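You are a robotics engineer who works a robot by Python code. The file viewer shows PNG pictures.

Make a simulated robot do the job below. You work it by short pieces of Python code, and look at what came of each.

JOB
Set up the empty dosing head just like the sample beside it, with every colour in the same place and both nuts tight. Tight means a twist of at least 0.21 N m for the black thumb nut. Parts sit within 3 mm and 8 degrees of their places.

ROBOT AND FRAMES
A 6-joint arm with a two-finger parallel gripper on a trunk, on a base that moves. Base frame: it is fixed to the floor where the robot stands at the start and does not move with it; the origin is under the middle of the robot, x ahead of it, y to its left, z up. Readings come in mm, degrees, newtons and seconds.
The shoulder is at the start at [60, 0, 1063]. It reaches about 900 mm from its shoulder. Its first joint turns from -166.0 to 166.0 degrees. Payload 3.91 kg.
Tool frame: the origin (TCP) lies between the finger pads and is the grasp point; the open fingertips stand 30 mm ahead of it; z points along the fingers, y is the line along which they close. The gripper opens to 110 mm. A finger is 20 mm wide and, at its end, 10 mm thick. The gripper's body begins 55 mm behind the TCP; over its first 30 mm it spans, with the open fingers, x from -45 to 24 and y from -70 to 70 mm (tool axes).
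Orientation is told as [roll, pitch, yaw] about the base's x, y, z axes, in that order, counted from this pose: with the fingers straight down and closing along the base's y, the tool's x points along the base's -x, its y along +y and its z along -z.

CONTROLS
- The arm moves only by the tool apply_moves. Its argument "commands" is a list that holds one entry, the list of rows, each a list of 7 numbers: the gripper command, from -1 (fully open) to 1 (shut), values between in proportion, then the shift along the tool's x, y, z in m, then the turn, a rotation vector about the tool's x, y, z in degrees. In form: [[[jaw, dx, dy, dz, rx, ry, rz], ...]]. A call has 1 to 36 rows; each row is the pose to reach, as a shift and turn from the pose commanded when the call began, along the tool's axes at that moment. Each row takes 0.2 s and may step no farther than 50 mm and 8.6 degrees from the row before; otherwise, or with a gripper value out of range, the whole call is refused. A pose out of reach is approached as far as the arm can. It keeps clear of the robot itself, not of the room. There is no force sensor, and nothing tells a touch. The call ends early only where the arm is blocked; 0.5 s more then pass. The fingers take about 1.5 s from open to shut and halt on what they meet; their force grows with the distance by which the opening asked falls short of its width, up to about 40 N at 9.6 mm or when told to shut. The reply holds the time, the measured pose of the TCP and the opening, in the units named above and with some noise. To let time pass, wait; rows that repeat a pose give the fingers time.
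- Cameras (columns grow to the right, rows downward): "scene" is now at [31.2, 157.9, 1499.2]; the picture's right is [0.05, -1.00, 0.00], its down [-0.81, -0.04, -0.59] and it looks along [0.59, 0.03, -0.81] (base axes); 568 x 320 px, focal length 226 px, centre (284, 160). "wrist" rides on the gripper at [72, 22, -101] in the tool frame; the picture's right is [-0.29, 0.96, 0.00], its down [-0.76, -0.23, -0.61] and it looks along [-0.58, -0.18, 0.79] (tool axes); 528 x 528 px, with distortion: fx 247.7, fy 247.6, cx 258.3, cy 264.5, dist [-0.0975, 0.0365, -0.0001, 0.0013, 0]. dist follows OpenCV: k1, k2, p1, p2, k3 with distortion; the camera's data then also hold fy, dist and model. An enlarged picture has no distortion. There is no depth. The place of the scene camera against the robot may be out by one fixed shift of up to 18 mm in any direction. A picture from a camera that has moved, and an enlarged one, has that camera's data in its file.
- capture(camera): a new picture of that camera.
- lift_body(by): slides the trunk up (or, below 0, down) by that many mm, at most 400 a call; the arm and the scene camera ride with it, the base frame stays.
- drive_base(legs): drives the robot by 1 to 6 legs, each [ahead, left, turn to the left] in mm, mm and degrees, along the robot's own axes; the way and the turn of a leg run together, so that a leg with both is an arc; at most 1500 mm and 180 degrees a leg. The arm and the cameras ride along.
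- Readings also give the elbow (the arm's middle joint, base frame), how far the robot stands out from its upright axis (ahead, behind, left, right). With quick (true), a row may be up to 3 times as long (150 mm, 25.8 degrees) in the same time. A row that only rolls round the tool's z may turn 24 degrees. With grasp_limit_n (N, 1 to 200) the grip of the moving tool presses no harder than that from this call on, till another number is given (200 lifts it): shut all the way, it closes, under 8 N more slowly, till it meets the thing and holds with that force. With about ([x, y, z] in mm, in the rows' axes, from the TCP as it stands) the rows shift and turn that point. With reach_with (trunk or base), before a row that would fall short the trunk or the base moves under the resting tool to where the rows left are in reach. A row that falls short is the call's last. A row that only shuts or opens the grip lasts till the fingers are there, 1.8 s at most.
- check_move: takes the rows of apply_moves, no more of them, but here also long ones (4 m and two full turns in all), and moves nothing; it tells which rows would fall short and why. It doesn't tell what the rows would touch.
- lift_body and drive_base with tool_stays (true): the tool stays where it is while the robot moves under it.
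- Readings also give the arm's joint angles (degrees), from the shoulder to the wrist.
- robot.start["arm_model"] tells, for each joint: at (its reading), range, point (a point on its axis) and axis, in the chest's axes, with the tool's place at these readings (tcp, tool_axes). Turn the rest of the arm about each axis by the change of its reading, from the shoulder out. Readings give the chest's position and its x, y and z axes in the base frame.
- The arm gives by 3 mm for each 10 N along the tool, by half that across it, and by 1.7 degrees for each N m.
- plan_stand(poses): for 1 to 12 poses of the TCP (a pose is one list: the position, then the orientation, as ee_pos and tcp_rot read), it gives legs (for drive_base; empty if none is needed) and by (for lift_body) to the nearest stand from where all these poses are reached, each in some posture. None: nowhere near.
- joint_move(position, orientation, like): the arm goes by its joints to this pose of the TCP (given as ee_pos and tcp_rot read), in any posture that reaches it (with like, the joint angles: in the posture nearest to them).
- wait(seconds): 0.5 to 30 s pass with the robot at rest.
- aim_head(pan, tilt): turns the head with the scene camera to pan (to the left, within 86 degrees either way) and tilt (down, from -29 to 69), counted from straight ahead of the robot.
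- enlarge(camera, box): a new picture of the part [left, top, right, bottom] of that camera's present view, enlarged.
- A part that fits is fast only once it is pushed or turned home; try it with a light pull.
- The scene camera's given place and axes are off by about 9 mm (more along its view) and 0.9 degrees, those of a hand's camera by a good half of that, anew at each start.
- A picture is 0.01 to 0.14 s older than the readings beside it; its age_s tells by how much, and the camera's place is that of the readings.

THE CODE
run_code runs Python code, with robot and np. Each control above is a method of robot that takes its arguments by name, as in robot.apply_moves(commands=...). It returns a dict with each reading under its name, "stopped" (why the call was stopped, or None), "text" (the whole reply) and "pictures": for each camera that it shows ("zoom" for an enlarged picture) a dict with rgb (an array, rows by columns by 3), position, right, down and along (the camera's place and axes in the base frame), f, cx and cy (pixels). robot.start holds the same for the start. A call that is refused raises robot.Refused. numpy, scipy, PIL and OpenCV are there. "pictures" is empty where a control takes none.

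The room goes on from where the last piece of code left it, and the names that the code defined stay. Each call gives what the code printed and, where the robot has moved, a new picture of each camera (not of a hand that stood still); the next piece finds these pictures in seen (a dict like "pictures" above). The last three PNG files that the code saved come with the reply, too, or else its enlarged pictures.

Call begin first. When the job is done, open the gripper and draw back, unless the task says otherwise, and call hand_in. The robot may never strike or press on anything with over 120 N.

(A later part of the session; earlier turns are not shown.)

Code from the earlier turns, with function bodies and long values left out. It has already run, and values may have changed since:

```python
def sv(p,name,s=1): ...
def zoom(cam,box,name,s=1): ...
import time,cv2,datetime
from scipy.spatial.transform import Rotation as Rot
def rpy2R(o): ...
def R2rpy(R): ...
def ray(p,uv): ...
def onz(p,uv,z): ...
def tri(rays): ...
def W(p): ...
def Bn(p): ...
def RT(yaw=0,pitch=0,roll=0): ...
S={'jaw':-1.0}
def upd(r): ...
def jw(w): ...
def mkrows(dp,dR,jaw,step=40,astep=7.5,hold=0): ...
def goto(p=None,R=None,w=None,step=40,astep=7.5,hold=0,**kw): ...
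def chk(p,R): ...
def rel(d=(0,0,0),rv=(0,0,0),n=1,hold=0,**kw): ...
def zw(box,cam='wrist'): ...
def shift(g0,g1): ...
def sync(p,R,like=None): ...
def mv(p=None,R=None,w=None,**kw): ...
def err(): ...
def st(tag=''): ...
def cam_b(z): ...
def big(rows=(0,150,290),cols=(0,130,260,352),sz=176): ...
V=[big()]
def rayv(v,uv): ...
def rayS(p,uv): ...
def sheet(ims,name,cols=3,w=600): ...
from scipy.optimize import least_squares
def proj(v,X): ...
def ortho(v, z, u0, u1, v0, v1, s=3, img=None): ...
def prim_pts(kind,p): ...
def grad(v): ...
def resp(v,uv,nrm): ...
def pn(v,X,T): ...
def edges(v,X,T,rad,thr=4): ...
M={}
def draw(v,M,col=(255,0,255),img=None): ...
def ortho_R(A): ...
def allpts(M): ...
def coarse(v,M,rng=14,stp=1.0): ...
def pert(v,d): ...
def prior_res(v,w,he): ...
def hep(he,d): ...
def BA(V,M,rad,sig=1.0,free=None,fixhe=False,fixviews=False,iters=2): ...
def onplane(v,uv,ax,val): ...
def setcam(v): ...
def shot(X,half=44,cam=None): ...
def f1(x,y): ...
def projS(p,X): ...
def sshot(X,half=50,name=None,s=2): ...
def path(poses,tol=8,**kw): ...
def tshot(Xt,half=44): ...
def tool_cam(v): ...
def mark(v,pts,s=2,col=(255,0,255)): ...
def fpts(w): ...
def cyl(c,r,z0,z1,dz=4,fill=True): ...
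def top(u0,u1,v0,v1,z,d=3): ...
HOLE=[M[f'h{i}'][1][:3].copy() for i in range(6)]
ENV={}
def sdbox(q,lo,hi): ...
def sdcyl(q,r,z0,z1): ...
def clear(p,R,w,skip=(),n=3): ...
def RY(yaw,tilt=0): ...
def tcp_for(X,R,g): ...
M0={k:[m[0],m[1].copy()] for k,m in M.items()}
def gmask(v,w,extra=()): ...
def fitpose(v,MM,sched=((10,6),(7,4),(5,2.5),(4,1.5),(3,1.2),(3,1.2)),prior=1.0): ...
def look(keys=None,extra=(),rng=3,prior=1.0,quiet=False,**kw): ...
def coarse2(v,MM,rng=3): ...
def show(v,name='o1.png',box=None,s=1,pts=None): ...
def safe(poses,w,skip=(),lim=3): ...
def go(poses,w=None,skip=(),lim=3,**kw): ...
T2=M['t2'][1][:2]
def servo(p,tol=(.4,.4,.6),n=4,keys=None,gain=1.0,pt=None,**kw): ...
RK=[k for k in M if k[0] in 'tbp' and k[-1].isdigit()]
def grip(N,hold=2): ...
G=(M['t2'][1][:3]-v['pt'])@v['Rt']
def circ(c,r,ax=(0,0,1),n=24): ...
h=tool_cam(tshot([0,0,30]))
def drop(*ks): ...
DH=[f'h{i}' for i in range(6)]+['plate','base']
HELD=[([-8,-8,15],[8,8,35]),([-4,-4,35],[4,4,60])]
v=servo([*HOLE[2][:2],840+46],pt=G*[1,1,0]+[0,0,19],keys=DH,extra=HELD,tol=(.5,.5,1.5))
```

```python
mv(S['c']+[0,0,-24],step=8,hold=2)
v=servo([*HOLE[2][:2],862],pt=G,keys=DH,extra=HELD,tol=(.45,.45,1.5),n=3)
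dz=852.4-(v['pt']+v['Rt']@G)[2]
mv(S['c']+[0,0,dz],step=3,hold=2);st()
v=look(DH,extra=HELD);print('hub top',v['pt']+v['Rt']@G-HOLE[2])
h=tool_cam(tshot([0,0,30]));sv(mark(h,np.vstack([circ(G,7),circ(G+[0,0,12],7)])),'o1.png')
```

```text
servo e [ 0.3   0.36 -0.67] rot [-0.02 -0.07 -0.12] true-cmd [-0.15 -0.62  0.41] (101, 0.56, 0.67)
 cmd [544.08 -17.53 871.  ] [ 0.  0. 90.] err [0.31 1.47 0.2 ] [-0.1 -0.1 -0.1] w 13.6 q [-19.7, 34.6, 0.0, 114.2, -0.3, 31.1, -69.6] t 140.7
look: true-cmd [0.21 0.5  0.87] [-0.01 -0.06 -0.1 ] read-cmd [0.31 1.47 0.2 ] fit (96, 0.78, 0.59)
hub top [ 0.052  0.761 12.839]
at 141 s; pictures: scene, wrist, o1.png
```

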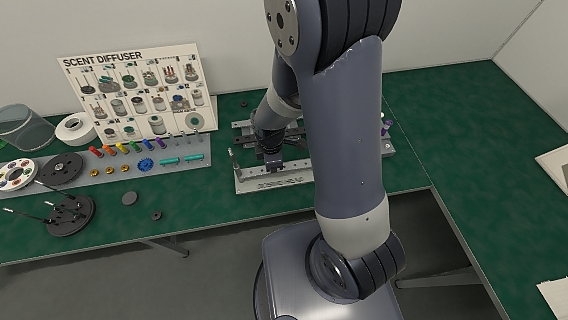

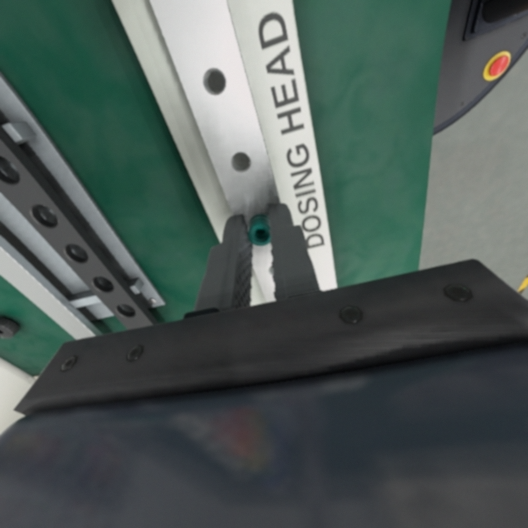

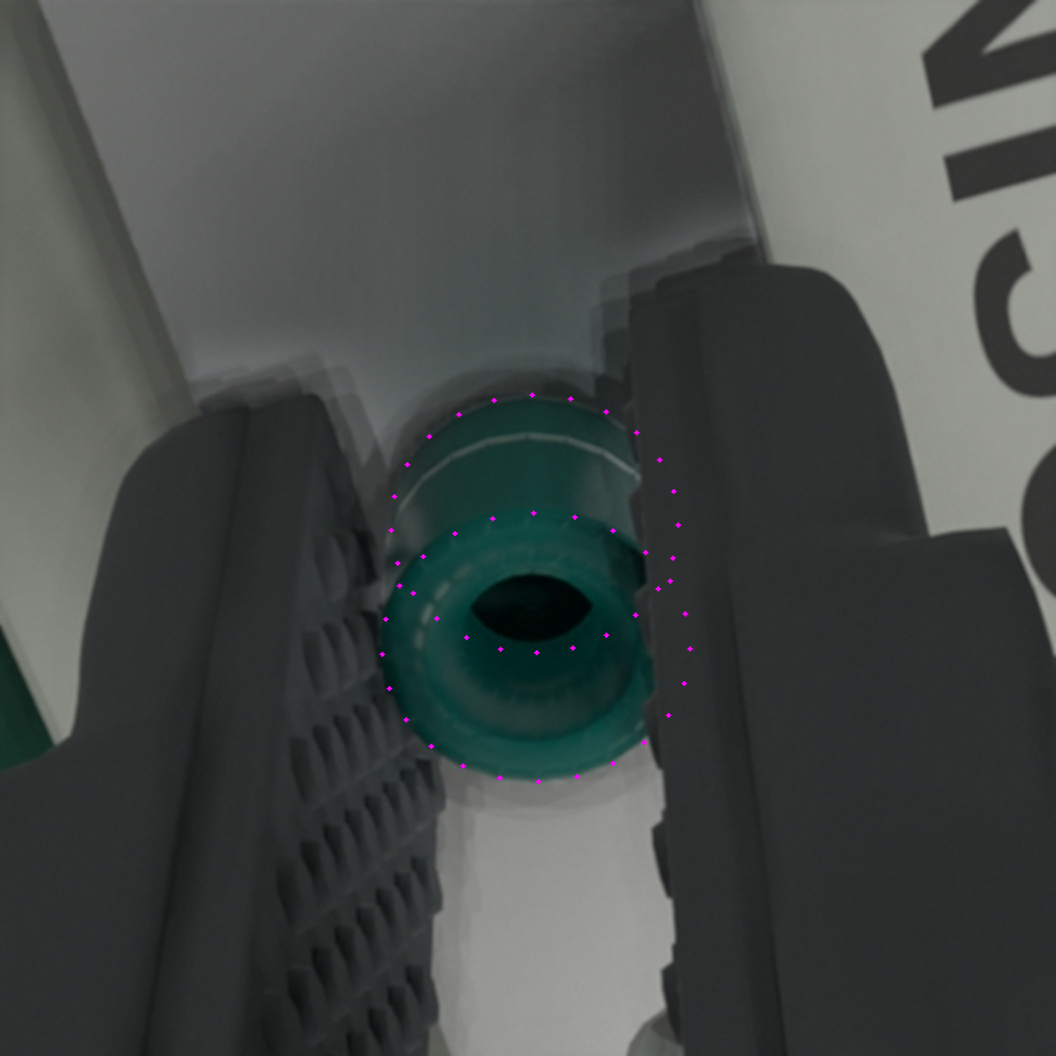

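```python
mv(S['c']+[0,-.4,-.4],hold=2)
mv(w=26,hold=3);mv(S['c']+[0,0,40],step=15,hold=2);st()
def fitcirc(v,c,r,freez=False,sched=(6,4,3,2)):
    c=np.array(c,float)
    for rad in sched:
        X,T=prim_pts('c',np.r_[c,r]);idx,m,nr,g=edges(v,X,T,rad)
        if len(idx)<5: return c*np.nan,0
        f=lambda d:((proj(v,X[idx]+np.r_[d[:2],d[2] if freez else 0])-m)*nr).sum(1)*np.minimum(g/12,1)**.5
        s_=least_squares(f,np.zeros(3),loss='cauchy',f_scale=rad/4);c=c+np.r_[s_.x[:2],s_.x[2] if freez else 0]
    return c,round(float(np.median(np.abs(s_.fun))),2)
DH.remove('h2');M.pop('h2')
v=look(DH)
c,q=fitcirc(v,HOLE[2]+[0,0,12],7);print(c-HOLE[2],q);c2,q=fitcirc(v,HOLE[2]+[0,0,10.5],3.05);print(c2-HOLE[2],q)
show(v,box=(600,500,1200,1000),s=2,pts=circ(c,7))
```

```text
cmd [544.08 -17.93 910.6 ] [ 0.  0. 90.] err [ 0.42 -0.1  -0.6 ] [-0.1  0.  -0.2] w 26.5 q [-19.6, 28.4, 0.0, 113.3, -0.3, 38.3, -69.8] t 143.7
look: true-cmd [ 0.95 -0.33 -0.06] [-0.05 -0.08 -0.14] read-cmd [ 0.42 -0.1  -0.6 ] fit (158, 0.39, 0.84)
[ 0.2   -0.464 12.   ] 0.28
[ 0.289 -0.298 10.5  ] 0.35
at 144 s; pictures: scene, wrist, o1.png
```

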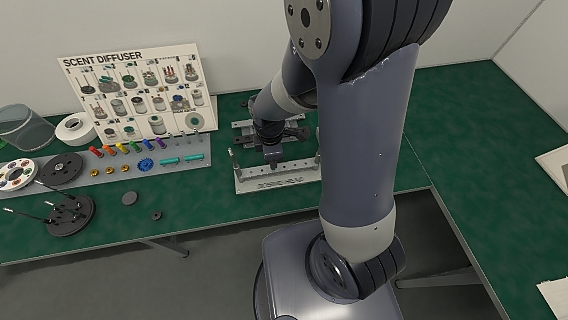

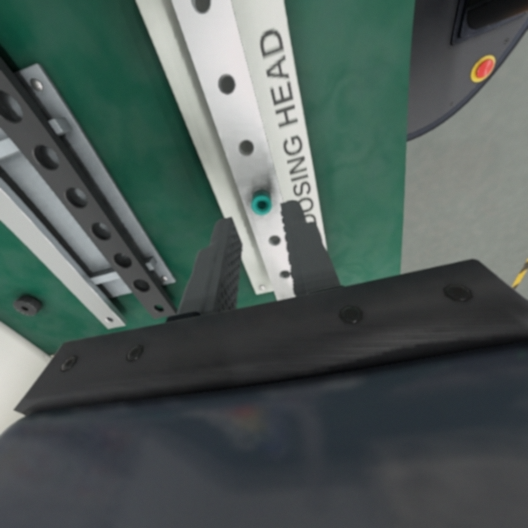

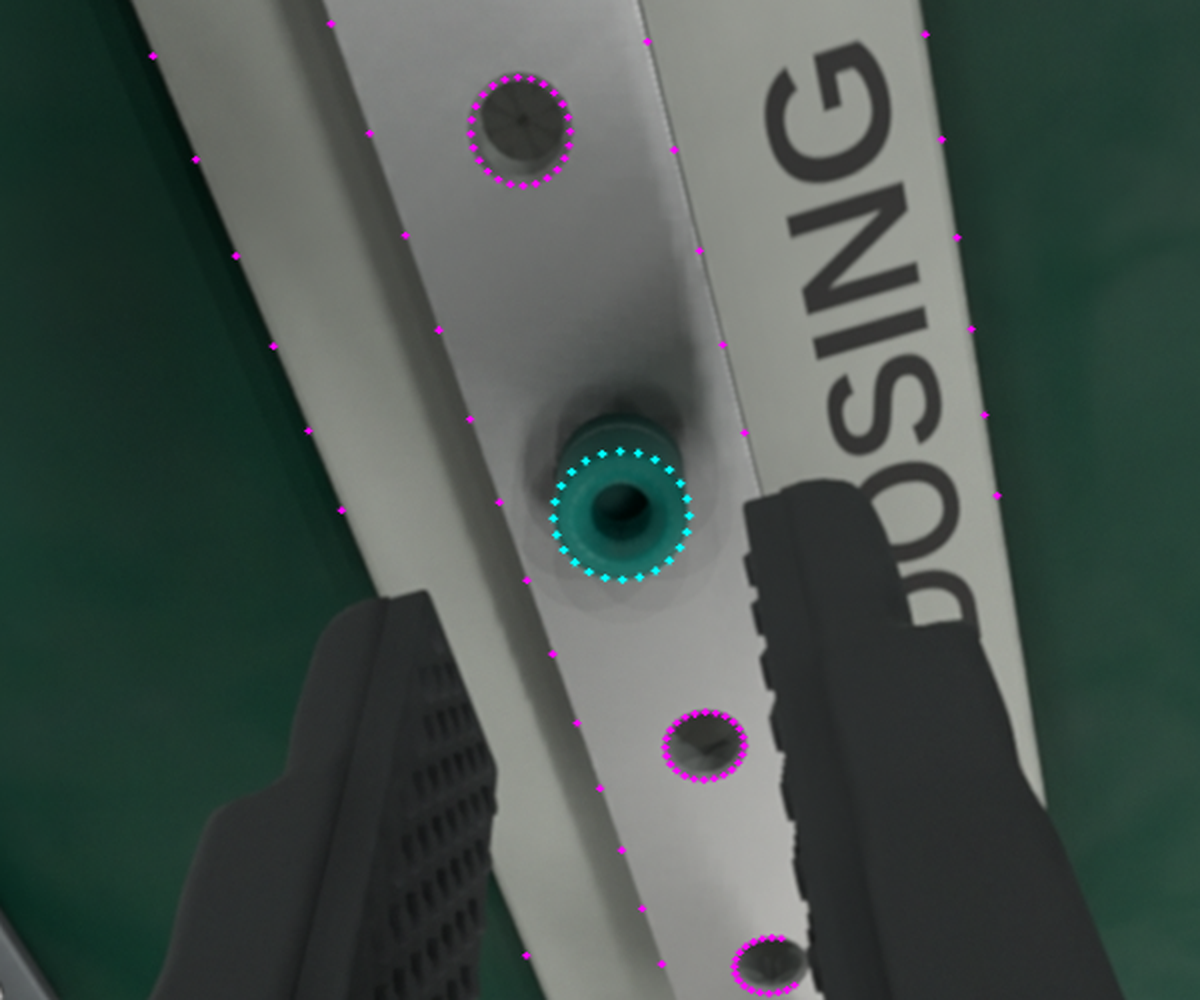

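```python
FIX={}
_pp=prim_pts
def prim_pts(kind,p):
    if kind.startswith('x:'): return FIX[kind[2:]]
    return _pp(kind,p)
def texpts(v,z,u0,u1,v0,v1,nmax=260,s=6,thr=(40,90)):
    o,_=ortho(v,z,u0,u1,v0,v1,s);g=cv2.GaussianBlur(cv2.cvtColor(o,cv2.COLOR_RGB2GRAY),(0,0),1.2)
    e=cv2.Canny(g,*thr);gf=g.astype(np.float32);gx=cv2.Sobel(gf,cv2.CV_32F,1,0);gy=cv2.Sobel(gf,cv2.CV_32F,0,1)
    yy,xx=np.nonzero(e);k=np.random.RandomState(0).permutation(len(xx))[:nmax];yy,xx=yy[k],xx[k]
    X=np.stack([u1-yy/s,v1-xx/s,z+0*xx],1);N=np.stack([-gy[yy,xx],-gx[yy,xx],0*xx],1);N/=np.linalg.norm(N,axis=1)[:,None];T=np.stack([-N[:,1],N[:,0],0*xx],1)
    idx,m,nr,gg=edges(v,X,T,1.5);X=np.array([onplane(v,q,2,z) for q in m]);return X,T[idx]
FIX['text']=texpts(V[0],791.92,502,524,-117,47);M['text']=['x:text',np.zeros(1)];print(len(FIX['text'][0]))
DH+=['text','black','top']+[f'k{i}' for i in range(6)]
def seated(i,c):
    M[f'T{i}']=['c',np.r_[c[:2],852.05,7.]];M[f'Ti{i}']=['c',np.r_[c[:2],850.55,3.05]];DH.extend([f'T{i}',f'Ti{i}']);ENV[f'T{i}']=cyl(c,7,840,852)
v=look(DH);c,q=fitcirc(v,HOLE[2]+[0,0,12],7);c2,q=fitcirc(v,HOLE[2]+[0,0,10.5],3.05);print(c-HOLE[2],c2-HOLE[2]);seated(2,(c+c2)/2)
def turn(y0,y1,tilt=0):
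    return [(None,RY(y,tilt)) for y in np.linspace(y0,y1,int(abs(y1-y0)/90)+2)[1:]]
def curyaw():
    y=S['Rc'][:,1];return np.degrees(np.arctan2(-y[0],y[1]))
def transit(p,yaw,tilt=0,zt=1070,w=None,**kw):
    R=RY(yaw,tilt);y0=curyaw();a=S['c'].copy();a[2]=max(zt,a[2]);b=np.array([p[0],p[1],zt])
    t0=np.degrees(np.arccos(np.clip(-S['Rc'][2,2],-1,1)))
    ps=[(a,None)]+[(a+(b-a)*f,RY(y0+(yaw-y0)*f,t0+(tilt-t0)*f)) for f in(1/3,2/3,1)]+[(p,R)]
    return go(ps,w=w,hold=2,**kw)
def pick_tip(i,yaw,tilt=0):
    R=RY(yaw,tilt);top_=M[f't{i}'][1][:3].copy()
    # hub top in the tool frame: lowest finger corner 2 mm above the rack
    sn,cs=np.sin(np.radians(tilt)),np.cos(np.radians(tilt));gx=3.0*(tilt>0)-0
    gz=30-(10-(10-gx)*sn)/cs;g=np.array([gx-10*sn*0,0,gz]) if tilt==0 else np.array([0,0,30-(10-10*sn)/cs])
    p=top_-R@g
    print('clear',transit(p+[0,0,16],yaw,tilt,w=26,skip=(f't{i}',)))
    v=servo(top_+[0,0,16],pt=g,keys=RK,tol=(.7,.7,1.2),n=2)
    mv(S['c']+[0,0,(top_-(v['pt']+v['Rt']@g))[2]],step=6,hold=2)
    v=servo(top_,pt=g,keys=RK,tol=(.55,.55,.8),n=3)
    grip(15);G=(top_-v['pt'])@v['Rt'];AX=v['Rt'].T@[0,0,-1.]
    mv(S['c']+[0,0,45],step=10,hold=2);drop(f't{i}',f'ti{i}');st()
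    G[1]=0;h=tool_cam(tshot([0,0,30]));print('G',G,AX)
    sv(mark(h,np.vstack([circ(G,7,AX),circ(G+12*AX,7,AX),[G+40*AX]]),1.5),'o1.png')
    return G,AX
def place_tip(i,yaw,tilt,G,AX):
    R=RY(yaw,tilt);tp=HOLE[i]+[0,0,12];held=[(G-9,G+9),(G+12*AX-8,G+12*AX+8),(G+24*AX-4,G+24*AX+4),(G+36*AX-3,G+36*AX+3)]
    print('clear',transit(tp+[0,0,34]-R@G,yaw,tilt))
    v=servo(tp+[0,0,34],pt=G,keys=DH,extra=held,tol=(.7,.7,2),n=2)
    mv(S['c']+[0,0,-23],step=8,hold=2)
    v=servo(tp+[0,0,11],pt=G,keys=DH,extra=held,tol=(.45,.45,1.5),n=3)
    mv(S['c']+[0,0,(tp-(v['pt']+v['Rt']@G))[2]+.3],step=3,hold=2);st()
    v=look(DH,extra=held);print('hub top',v['pt']+v['Rt']@G-HOLE[i])
    h=tool_cam(tshot([0,0,30]));im=mark(h,np.vstack([circ(G,7,AX),circ(G+12*AX,7,AX)]),1.5)
    mv(w=26,hold=3);mv(S['c']+[0,0,40],step=15,hold=2)
    DH.remove(f'h{i}');M.pop(f'h{i}');v=look(DH)
    c,q=fitcirc(v,tp,7);c2,q2=fitcirc(v,tp-[0,0,1.5],3.05);print('seated',c-HOLE[i],q,c2-HOLE[i],q2);seated(i,(c+c2)/2)
    h=shot(tp);h['C'],h['Rc']=v['C'],v['Rc'];sv(np.hstack([im,mark(h,circ(tp,7),1.5)]),'o2.png')
G,AX=pick_tip(4,90)
```

```text
260
look: true-cmd [ 0.97 -0.37 -0.16] [-0.03 -0.07 -0.13] read-cmd [ 0.42 -0.1  -0.6 ] fit (573, 0.38, 0.84)
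[ 0.203 -0.515 12.   ] [ 0.288 -0.349 10.5  ]
clear (4.7, 'b4', 'fing')
 servo e [-2.16  0.06  0.57] rot [ 0.03 -0.02 -0.14] true-cmd [ 2.16 -0.07 -0.57] (208, 0.56, 0.71)
 servo e [ 0.7  -0.87  0.43] rot [ 0.05 -0.01 -0.14] true-cmd [ 1.46  0.85 -0.43] (212, 0.59, 0.73)
 servo e [ 0.3   0.3  -0.12] rot [ 0.02 -0.02 -0.14] true-cmd [1.16 0.56 0.12] (214, 0.58, 0.73)
 servo e [ 0.62  0.12 -0.03] rot [ 0.02 -0.04 -0.14] true-cmd [0.83 0.74 0.16] (162, 0.61, 0.72)
 servo e [ 0.59  0.11 -0.11] rot [ 0.02 -0.05 -0.13] true-cmd [0.24 0.76 0.24] (162, 0.62, 0.72)
 servo e [-0.6  -0.5  -0.07] rot [ 0.01 -0.05 -0.12] true-cmd [0.83 1.37 0.19] (164, 0.63, 0.72)
 servo e [ 0.46  0.66 -0.2 ] rot [ 0.01 -0.03 -0.13] true-cmd [0.38 0.71 0.32] (162, 0.63, 0.69)
grip cmd [ 572.07 -390.88  839.78] [ 0.  0. 90.] err [ 0.5  -0.75  0.32] [ 0.   0.  -0.2] w 13.1 q [37.8, 47.5, 0.0, 95.3, 0.0, 37.1, -127.3] t 156.1
 cmd [ 572.07 -390.88  884.78] [ 0.  0. 90.] err [ 1.08  0.21 -0.18] [-0.2 -0.1 -0.3] w 13.1 q [37.7, 41.4, 0.0, 95.4, 0.1, 43.0, -127.3] t 157.7
G [-0.658  0.    20.196] [0.    0.001 1.   ]
at 158 s; pictures: scene, wrist, o1.png
```

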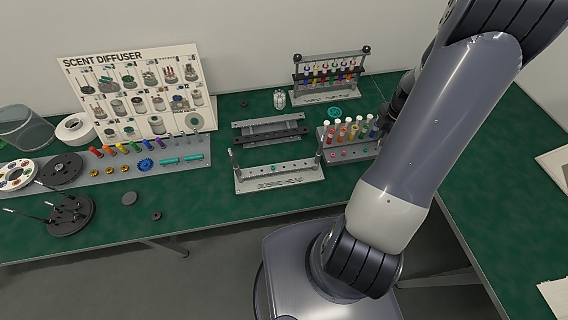

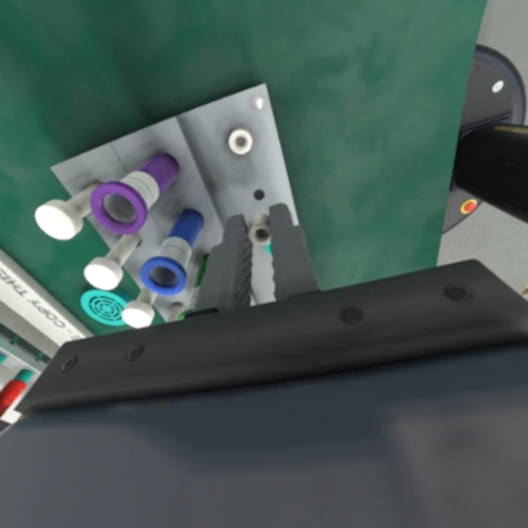

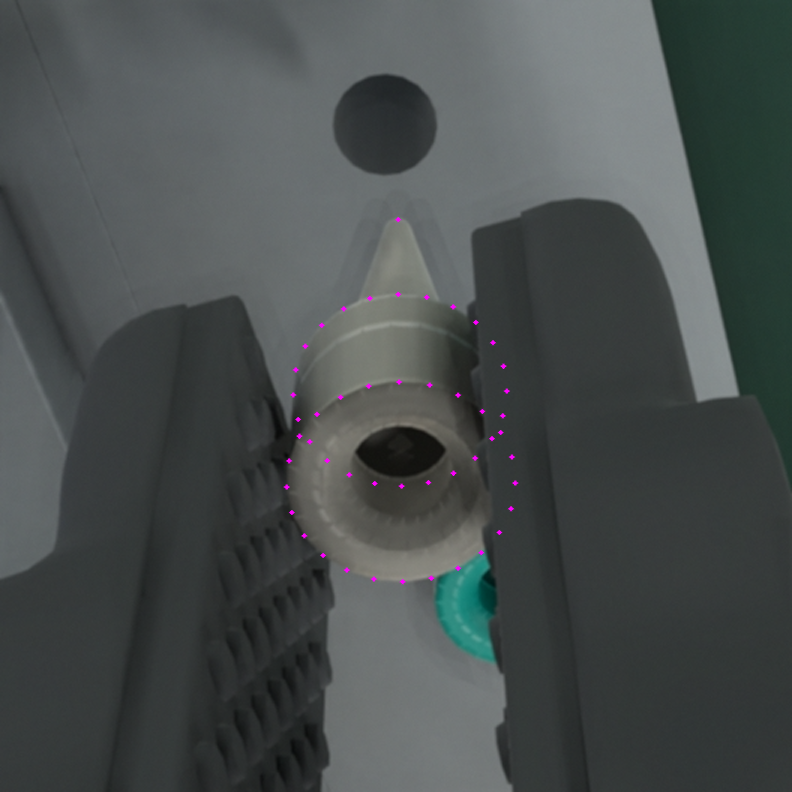

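```python
servo.__defaults__=((.4,.4,.6),4,None,0.75,None)
place_tip(1,90,0,G,AX)
G,AX=pick_tip(3,90)
```

```text
clear (12.4, 'b4', 'fing')
 servo e [ 0.08  2.8  -0.12] rot [-0.12 -0.09 -0.22] true-cmd [-0.11 -2.76  0.12] (551, 0.41, 0.82)
 servo e [ 0.19 -0.1  -0.64] rot [-0.11 -0.11 -0.19] true-cmd [-0.23 -1.96  0.64] (544, 0.42, 0.82)
 servo e [-0.13 -1.26 -0.3 ] rot [-0.11 -0.1  -0.2 ] true-cmd [ 0.1 -0.8  0.3] (476, 0.49, 0.78)
 servo e [-0.14 -1.25 -0.54] rot [-0.1  -0.11 -0.2 ] true-cmd [0.09 0.12 0.54] (477, 0.5, 0.78)
 servo e [-0.26  0.08 -0.05] rot [-0.1  -0.11 -0.21] true-cmd [ 0.21 -0.26  0.05] (480, 0.51, 0.79)
 cmd [543.99  17.92 872.47] [ 0.  0. 90.] err [-0.2  -0.79  0.33] [-0.2 -0.1 -0.1] w 13.1 q [-25.2, 35.7, 0.0, 111.5, -0.4, 32.8, -64.0] t 168.3
look: true-cmd [ 0.34 -0.17 -0.31] [-0.07 -0.05 -0.16] read-cmd [-0.2  -0.79  0.33] fit (442, 0.6, 0.73)
hub top [ 0.357  0.03  11.936]
look: true-cmd [ 0.01  0.54 -0.2 ] [-0.09 -0.03 -0.2 ] read-cmd [-0.32  0.86 -0.27] fit (562, 0.39, 0.85)
seated [ 0.3   -0.439 12.   ] 0.2 [ 0.346 -0.404 10.5  ] 0.27
clear (4.6, 'b3', 'fing')
 servo e [-0.97 -0.11 -0.46] rot [ 0.12  0.01 -0.21] true-cmd [0.97 0.06 0.46] (175, 0.64, 0.68)
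 servo e [ 0.09 -0.25 -0.55] rot [ 0.13  0.01 -0.21] true-cmd [0.64 0.2  0.55] (175, 0.64, 0.67)
 servo e [ 0.82 -0.19  0.26] rot [ 0.17  0.02 -0.2 ] true-cmd [-0.08  0.13  0.28] (129, 0.65, 0.63)
 servo e [ 0.8  -0.22  0.2 ] rot [ 0.16  0.02 -0.2 ] true-cmd [-0.68  0.17  0.35] (130, 0.65, 0.62)
 servo e [-0.92 -0.87 -0.42] rot [ 0.17  0.03 -0.2 ] true-cmd [0.44 0.82 0.96] (133, 0.67, 0.68)
 servo e [-0.06 -0.46  0.35] rot [ 0.17  0.02 -0.19] true-cmd [0.27 1.05 0.51] (129, 0.63, 0.67)
grip cmd [ 572.66 -350.18  839.09] [ 0.  0. 90.] err [ 0.24  0.07 -0.19] [ 0.2 -0.1 -0.2] w 13.2 q [33.2, 45.7, 0.0, 100.0, 0.2, 34.2, -123.0] t 182.3
 cmd [ 572.66 -350.18  884.09] [ 0.  0. 90.] err [ 0.11  0.01 -1.69] [ 0.2 -0.  -0.2] w 13.2 q [33.2, 39.4, 0.0, 99.8, 0.1, 40.8, -122.9] t 183.9
G [ 0.456  0.    19.649] [ 0.003 -0.     1.   ]
at 184 s; pictures: scene, wrist, o2.png, o1.png
```

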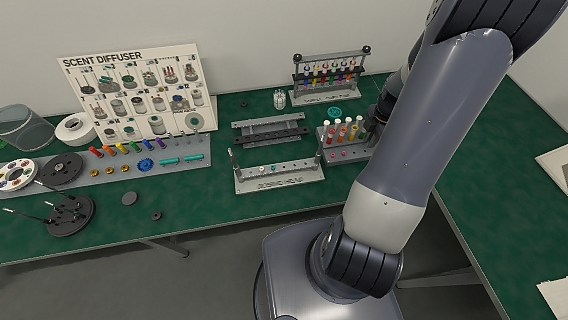

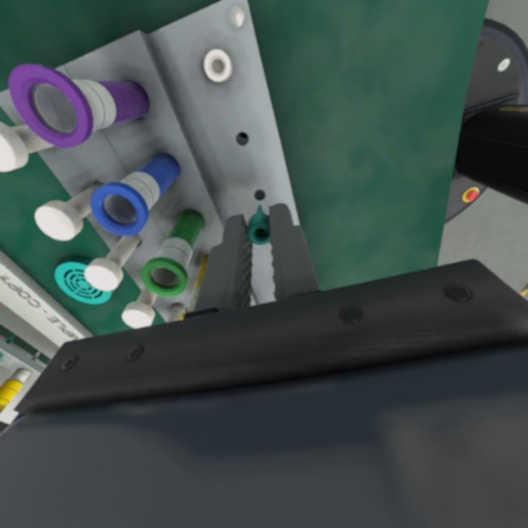

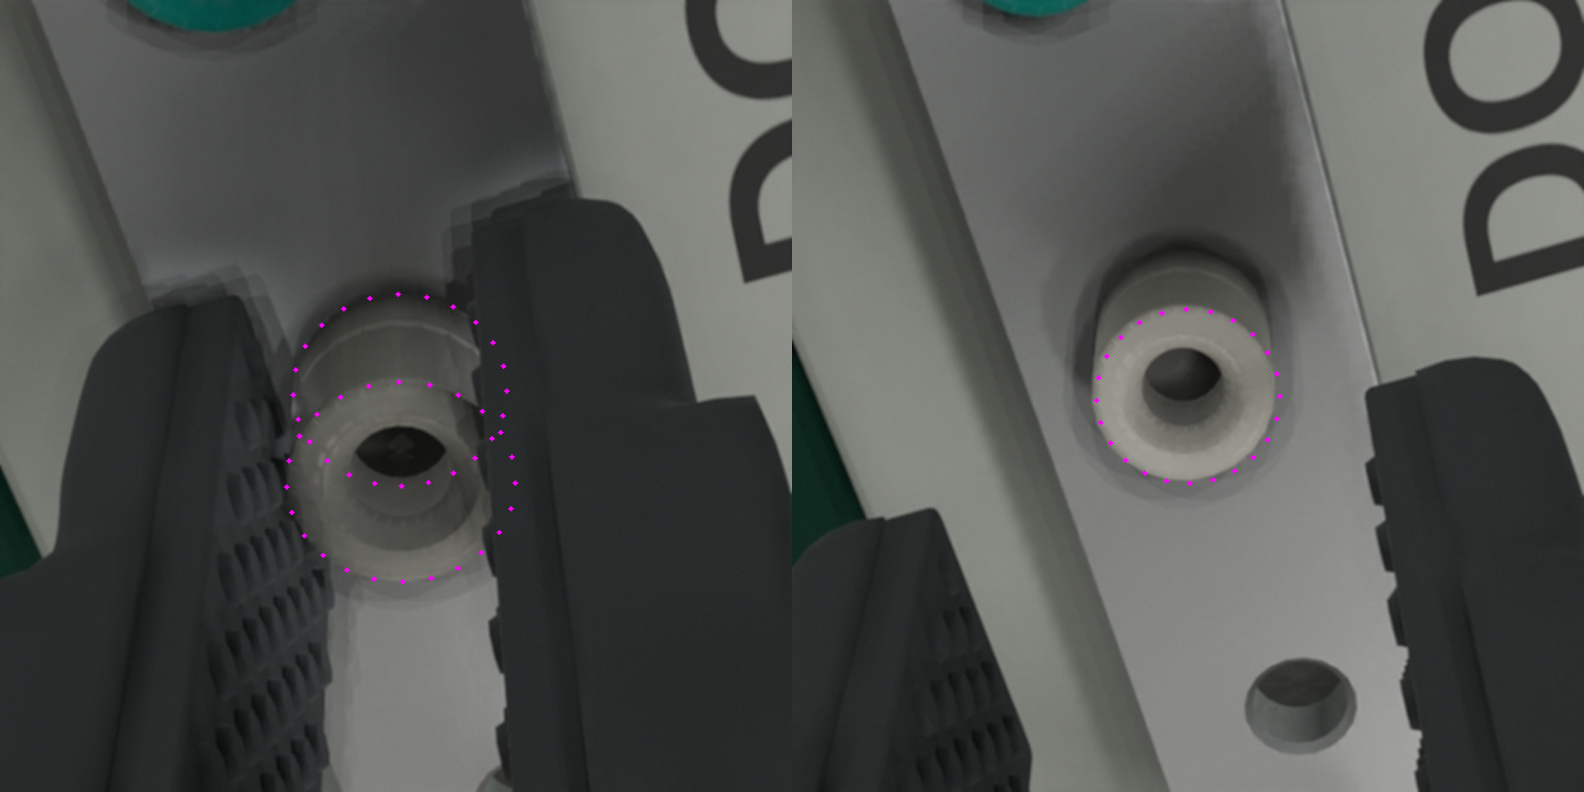

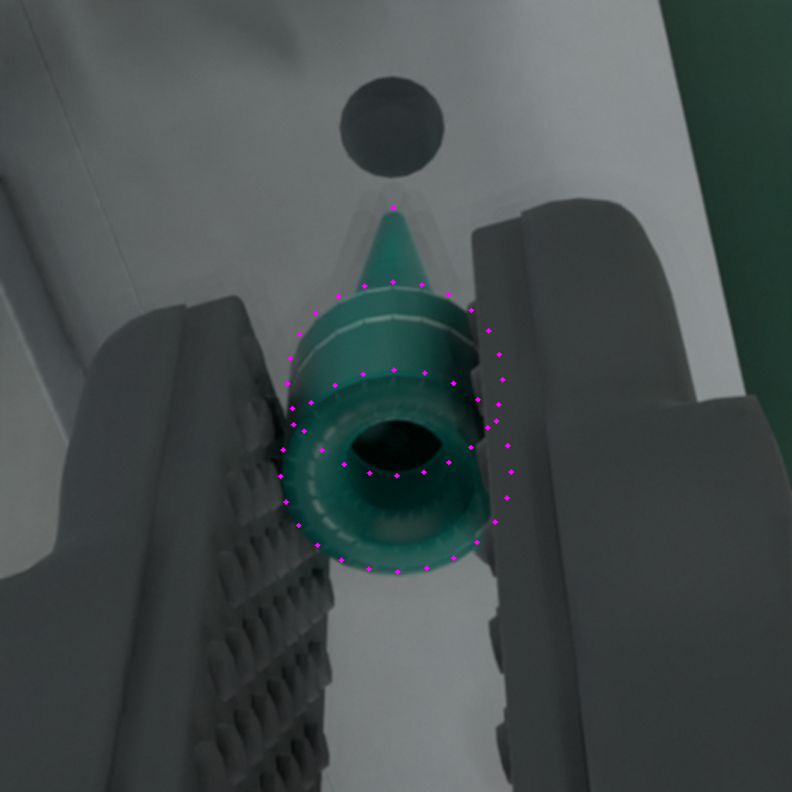

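```python
place_tip(3,-90,0,G,AX)
G,AX=pick_tip(0,90)
```

```text
clear (11.6, 'b3', 'fing')
 servo e [-0.68  0.27  1.95] rot [ 0.08  0.07 -0.07] true-cmd [ 0.7  -0.3  -1.95] (489, 0.49, 0.74)
 servo e [-1.13 -0.12  0.74] rot [ 0.07  0.06 -0.07] true-cmd [ 1.15  0.1  -0.74] (424, 0.58, 0.68)
 servo e [-0.42  0.17  1.03] rot [ 0.08  0.07 -0.07] true-cmd [ 1.29 -0.19 -1.03] (430, 0.59, 0.66)
 cmd [543.33 -53.91 873.06] [  0.   0. -90.] err [ 1.36 -0.05  0.14] [ 0.2  0.1 -0.1] w 13.2 q [-13.4, 33.6, 0.0, 116.0, 0.3, 30.6, 103.4] t 195.6
look: true-cmd [ 0.64 -0.66 -0.43] [ 0.09  0.07 -0.08] read-cmd [ 1.36 -0.05  0.14] fit (391, 0.61, 0.65)
hub top [-0.237 -0.632 12.898]
look: true-cmd [ 0.88 -0.35 -0.76] [ 0.07  0.12 -0.06] read-cmd [ 1.69  0.25 -1.26] fit (570, 0.42, 0.78)
seated [-0.346  0.427 12.   ] 0.25 [-0.384  0.195 10.5  ] 0.09
clear (4.7, 'b0', 'fing')
 servo e [-0.2  -1.28  1.36] rot [ 0.16  0.11 -0.24] true-cmd [ 0.24  1.23 -1.36] (168, 0.48, 0.74)
 servo e [-0.97  0.46 -0.14] rot [ 0.15  0.07 -0.25] true-cmd [ 1.    0.45 -0.88] (173, 0.47, 0.81)
 servo e [-0.4   0.03 -0.02] rot [ 0.16  0.08 -0.23] true-cmd [ 1.16  0.54 -1.  ] (174, 0.48, 0.78)
 servo e [-0.17  0.65 -1.51] rot [ 0.11  0.06 -0.18] true-cmd [ 0.93 -0.07  0.51] (135, 0.55, 0.71)
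 servo e [ 0.73  0.14 -0.85] rot [ 0.1   0.03 -0.18] true-cmd [ 0.01 -0.05  0.98] (137, 0.54, 0.72)
 servo e [ 0.58 -0.39  0.16] rot [ 0.1   0.05 -0.17] true-cmd [-0.38  0.49  0.61] (131, 0.58, 0.73)
 servo e [ 0.07 -0.51  0.46] rot [ 0.09  0.06 -0.16] true-cmd [-0.31  0.91  0.3 ] (131, 0.5, 0.77)
grip cmd [ 572.76 -230.28  839.23] [ 0.  0. 90.] err [ 0.36  0.19 -0.23] [-0.2  0.2  0.1] w 13.4 q [16.4, 41.8, 0.0, 109.6, -0.4, 28.7, -105.9] t 214.0
 cmd [ 572.76 -230.28  884.23] [ 0.  0. 90.] err [ 1.57  1.12 -0.93] [-0.1 -0.1  0.2] w 13.4 q [16.6, 34.6, 0.0, 109.6, 0.0, 35.7, -106.5] t 215.6
G [ 0.514  0.    19.534] [ 0.002 -0.001  1.   ]
at 216 s; pictures: scene, wrist, o2.png, o1.png
```

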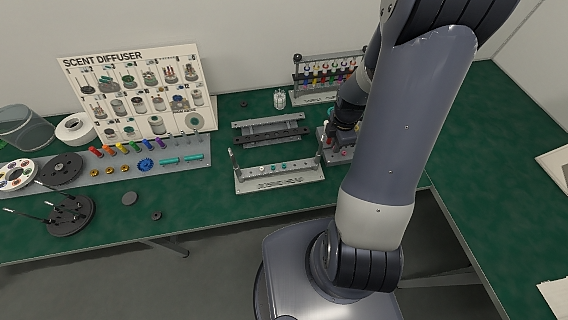

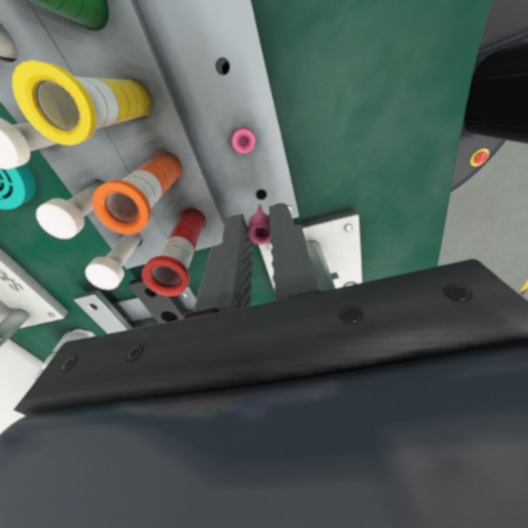

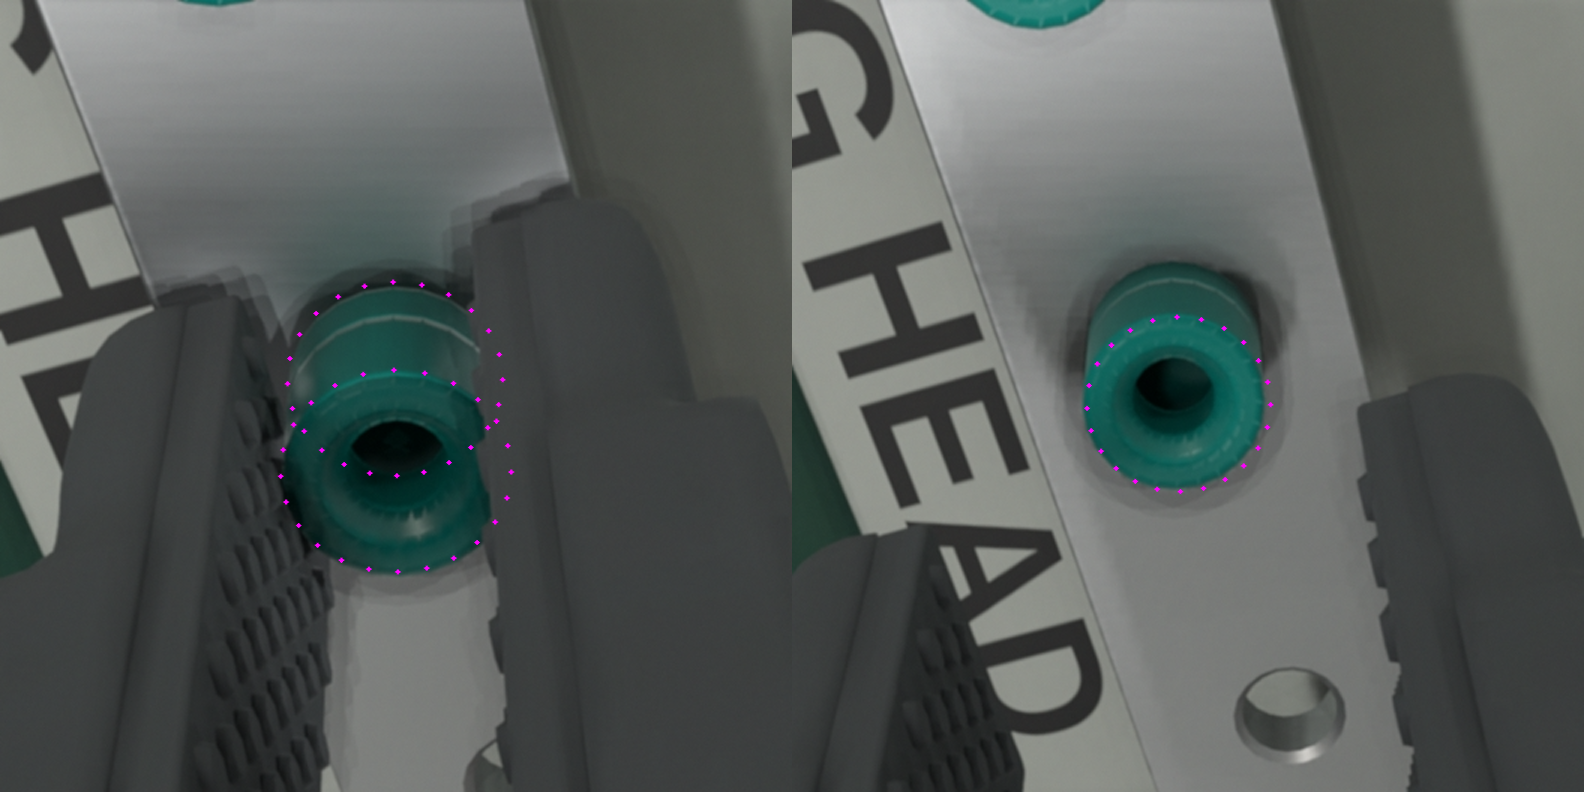

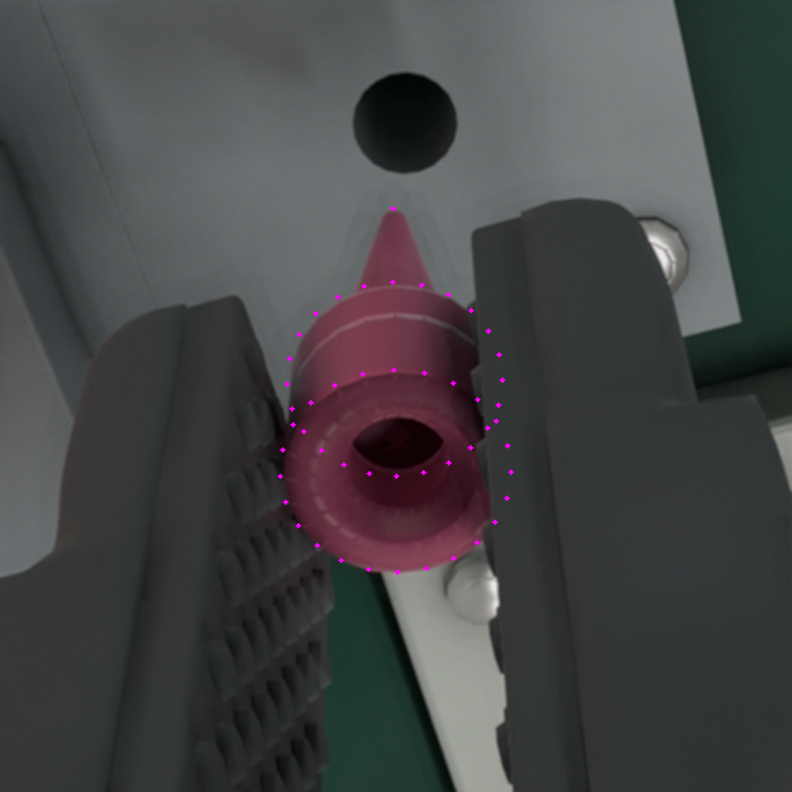

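```python
place_tip(4,-90,0,G,AX)
G,AX=pick_tip(1,0,20)
```

```text
clear (11.1, 'b0', 'fing')
 servo e [-0.73 -0.34 -0.79] rot [-0.13 -0.03 -0.14] true-cmd [0.72 0.38 0.79] (528, 0.52, 0.74)
 servo e [-0.08  0.03 -0.48] rot [-0.14 -0.03 -0.14] true-cmd [0.61 0.02 0.48] (525, 0.52, 0.74)
 servo e [-0.02 -0.14 -0.52] rot [-0.13 -0.02 -0.14] true-cmd [0.56 0.18 0.52] (467, 0.69, 0.66)
 cmd [543.72 -89.86 871.4 ] [  0.   0. -90.] err [-0.18  1.23 -0.2 ] [-0.2  0.1 -0.1] w 13.4 q [-7.2, 33.2, 0.0, 117.2, -0.1, 29.7, 97.6] t 227.7
look: true-cmd [ 0.22 -0.18  0.31] [-0.07 -0.01 -0.13] read-cmd [-0.18  1.23 -0.2 ] fit (405, 0.68, 0.65)
hub top [-0.325 -0.205 12.089]
look: true-cmd [ 0.41 -0.97 -0.48] [-0.1   0.02 -0.14] read-cmd [ 0.14 -0.18 -0.5 ] fit (534, 0.5, 0.75)
seated [-0.252 -0.191 12.   ] 0.16 [-0.27  -0.332 10.5  ] 0.12
clear (20.0, 'racklow', 'tip')
 servo e [-0.74 -0.6   0.87] rot [ 0.16 -0.01 -0.03] true-cmd [ 0.73  0.55 -0.87] (95, 0.49, 0.72)
 servo e [-0.25 -0.75  0.11] rot [ 0.16 -0.01 -0.03] true-cmd [ 0.8   1.15 -0.77] (96, 0.49, 0.62)
 servo e [-0.5   0.25 -0.46] rot [ 0.15 -0.02 -0.05] true-cmd [ 1.04  0.72 -0.2 ] (90, 0.5, 0.68)
 servo e [-0.85  0.78 -0.76] rot [ 0.13 -0.02 -0.05] true-cmd [1.4  0.2  0.56] (94, 0.61, 0.61)
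 servo e [ 0.   -0.66 -0.12] rot [ 0.14 -0.01 -0.06] true-cmd [1.18 1.05 0.49] (93, 0.67, 0.6)
 servo e [ 0.05 -0.62 -0.02] rot [ 0.13 -0.01 -0.05] true-cmd [1.14 1.51 0.39] (92, 0.7, 0.63)
 servo e [ 0.5   0.27 -0.34] rot [ 0.1  -0.01 -0.09] true-cmd [0.68 1.1  0.71] (92, 0.67, 0.59)
grip cmd [ 563.54 -271.19  841.21] [  0. -20.   0.] err [ 0.62  0.52 -0.01] [ 0.19  0.1  -0.03] w 13.5 q [28.5, 40.0, 0.0, 120.2, 76.8, 9.6, -103.3] t 242.8
 cmd [ 563.54 -271.19  886.21] [  0. -20.   0.] err [-0.3   0.34  1.79] [ 0.09  0.1  -0.17] w 13.5 q [28.4, 31.2, 0.0, 120.3, 40.6, 14.2, -66.3] t 244.7
G [-0.356  0.    23.491] [ 0.342 -0.002  0.94 ]
at 245 s; pictures: scene, wrist, o2.png, o1.png
```

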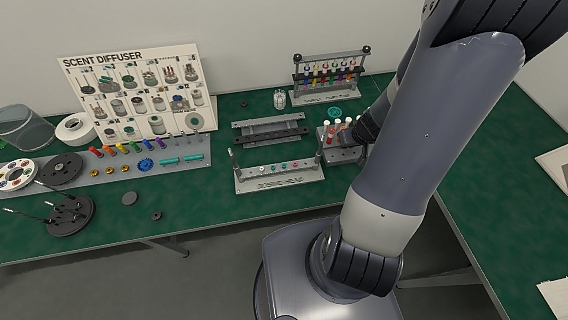

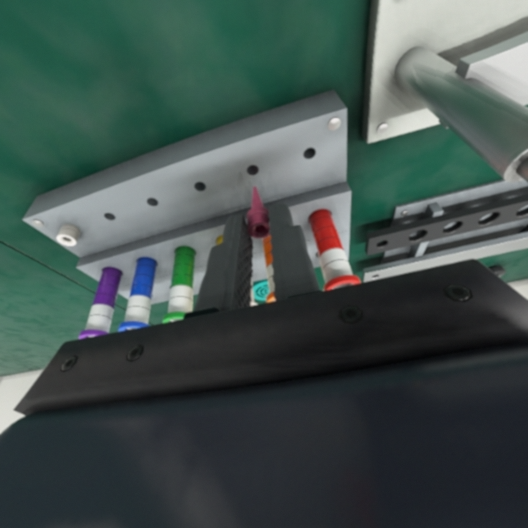

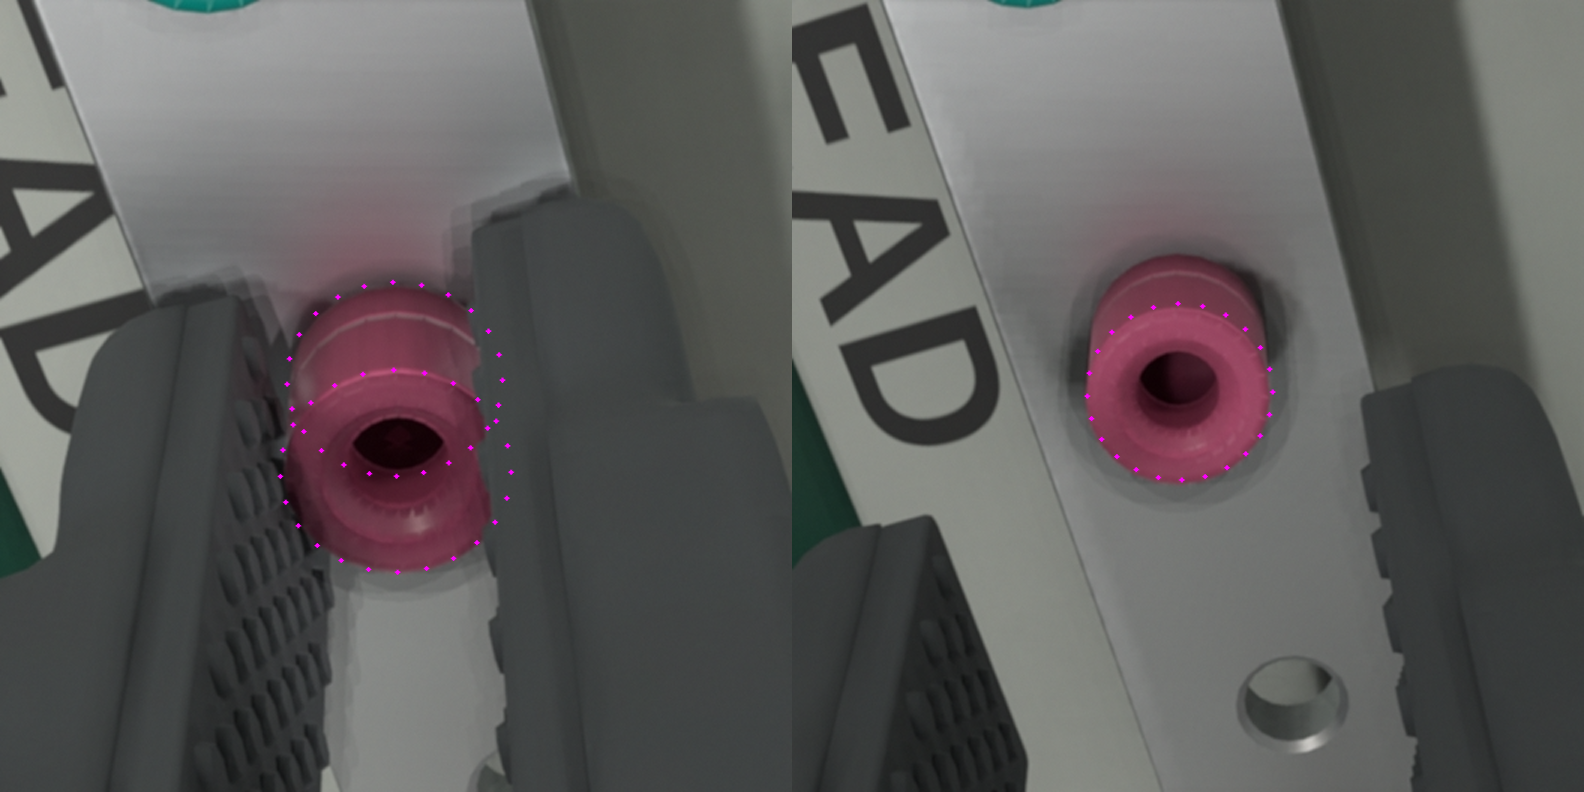

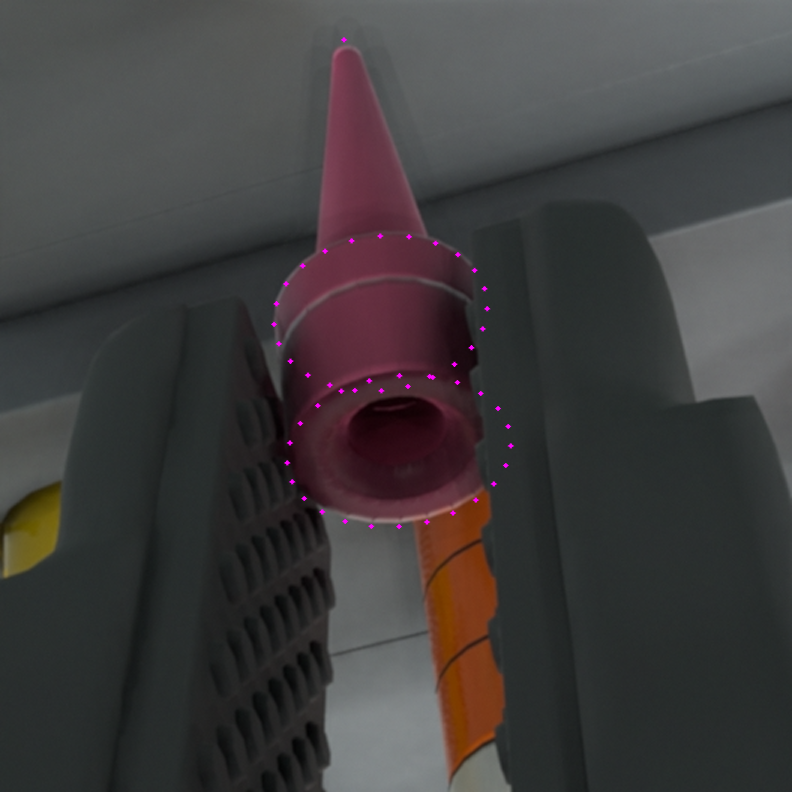

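```python
v=look(RK+['base'])
def fitcircr(v,c,r,sched=(8,5,3,2)):
    p=np.r_[c,r]
    for rad in sched:
        X,T=prim_pts('c',p);idx,m,nr,g=edges(v,X,T,rad)
        f=lambda d:((proj(v,prim_pts('c',p+[d[0],d[1],0,d[2]])[0][idx])-m)*nr).sum(1)*np.minimum(g/12,1)**.5
        s_=least_squares(f,np.zeros(3),loss='cauchy',f_scale=rad/4);p=p+[s_.x[0],s_.x[1],0,s_.x[2]]
    return p
for i in range(5):
    c=np.r_[M0[f'ti{i}'][1][:2],808.];print(i,fitcircr(v,c,4.5)-np.r_[c,0])
place_tip(0,90,20,G,AX)
```

```text
look: true-cmd [-0.11  1.02  0.85] [ 0.05  0.01 -0.01] read-cmd [-0.3   0.34  1.79] fit (55, 0.46, 0.84)
0 [-0.69  -0.427  0.     4.084]
1 [-0.566 -0.253  0.     4.114]
2 [-0.387 -0.215  0.     4.107]
3 [-0.26  -0.211  0.     4.1  ]
4 [-0.075 -0.112  0.     4.08 ]
clear (17.0, 'postL', 'motor')
 servo e [ 0.47 -1.88  1.33] rot [ 0.08  0.15 -0.04] true-cmd [-0.42  1.85 -1.35] (339, 0.59, 0.77)
 servo e [ 0.03 -0.29 -0.93] rot [ 0.09  0.14 -0.05] true-cmd [-0.33  1.67 -0.08] (349, 0.54, 0.76)
 servo e [-0.89  0.5  -0.77] rot [-0.    0.21  0.03] true-cmd [ 0.63  0.92 -0.23] (330, 0.52, 0.66)
 servo e [-0.48  1.03 -0.7 ] rot [-0.01  0.2   0.02] true-cmd [0.88 0.02 0.28] (332, 0.52, 0.67)
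 servo e [ 0.14  0.26 -0.19] rot [-0.02  0.2   0.04] true-cmd [ 0.63  0.02 -0.23] (327, 0.5, 0.68)
 cmd [543.21  45.63 874.54] [  0. -20.  90.] err [ 0.64  0.81 -0.14] [ 0.    0.19 -0.13] w 13.5 q [-18.4, 36.1, 0.0, 114.5, 41.6, 29.5, -107.9] t 254.8
look: true-cmd [ 0.63 -0.16  0.  ] [0.02 0.21 0.03] read-cmd [ 0.64  0.81 -0.14] fit (322, 0.61, 0.65)
hub top [-0.135 -0.421 12.542]
look: true-cmd [0.85 0.22 0.98] [ 0.03  0.19 -0.01] read-cmd [1.81 0.8  1.46] fit (340, 0.47, 0.76)
seated [-0.361 -0.546 12.   ] 0.38 [-0.389 -0.48  10.5  ] 0.09
at 257 s; pictures: scene, wrist, o2.png
```

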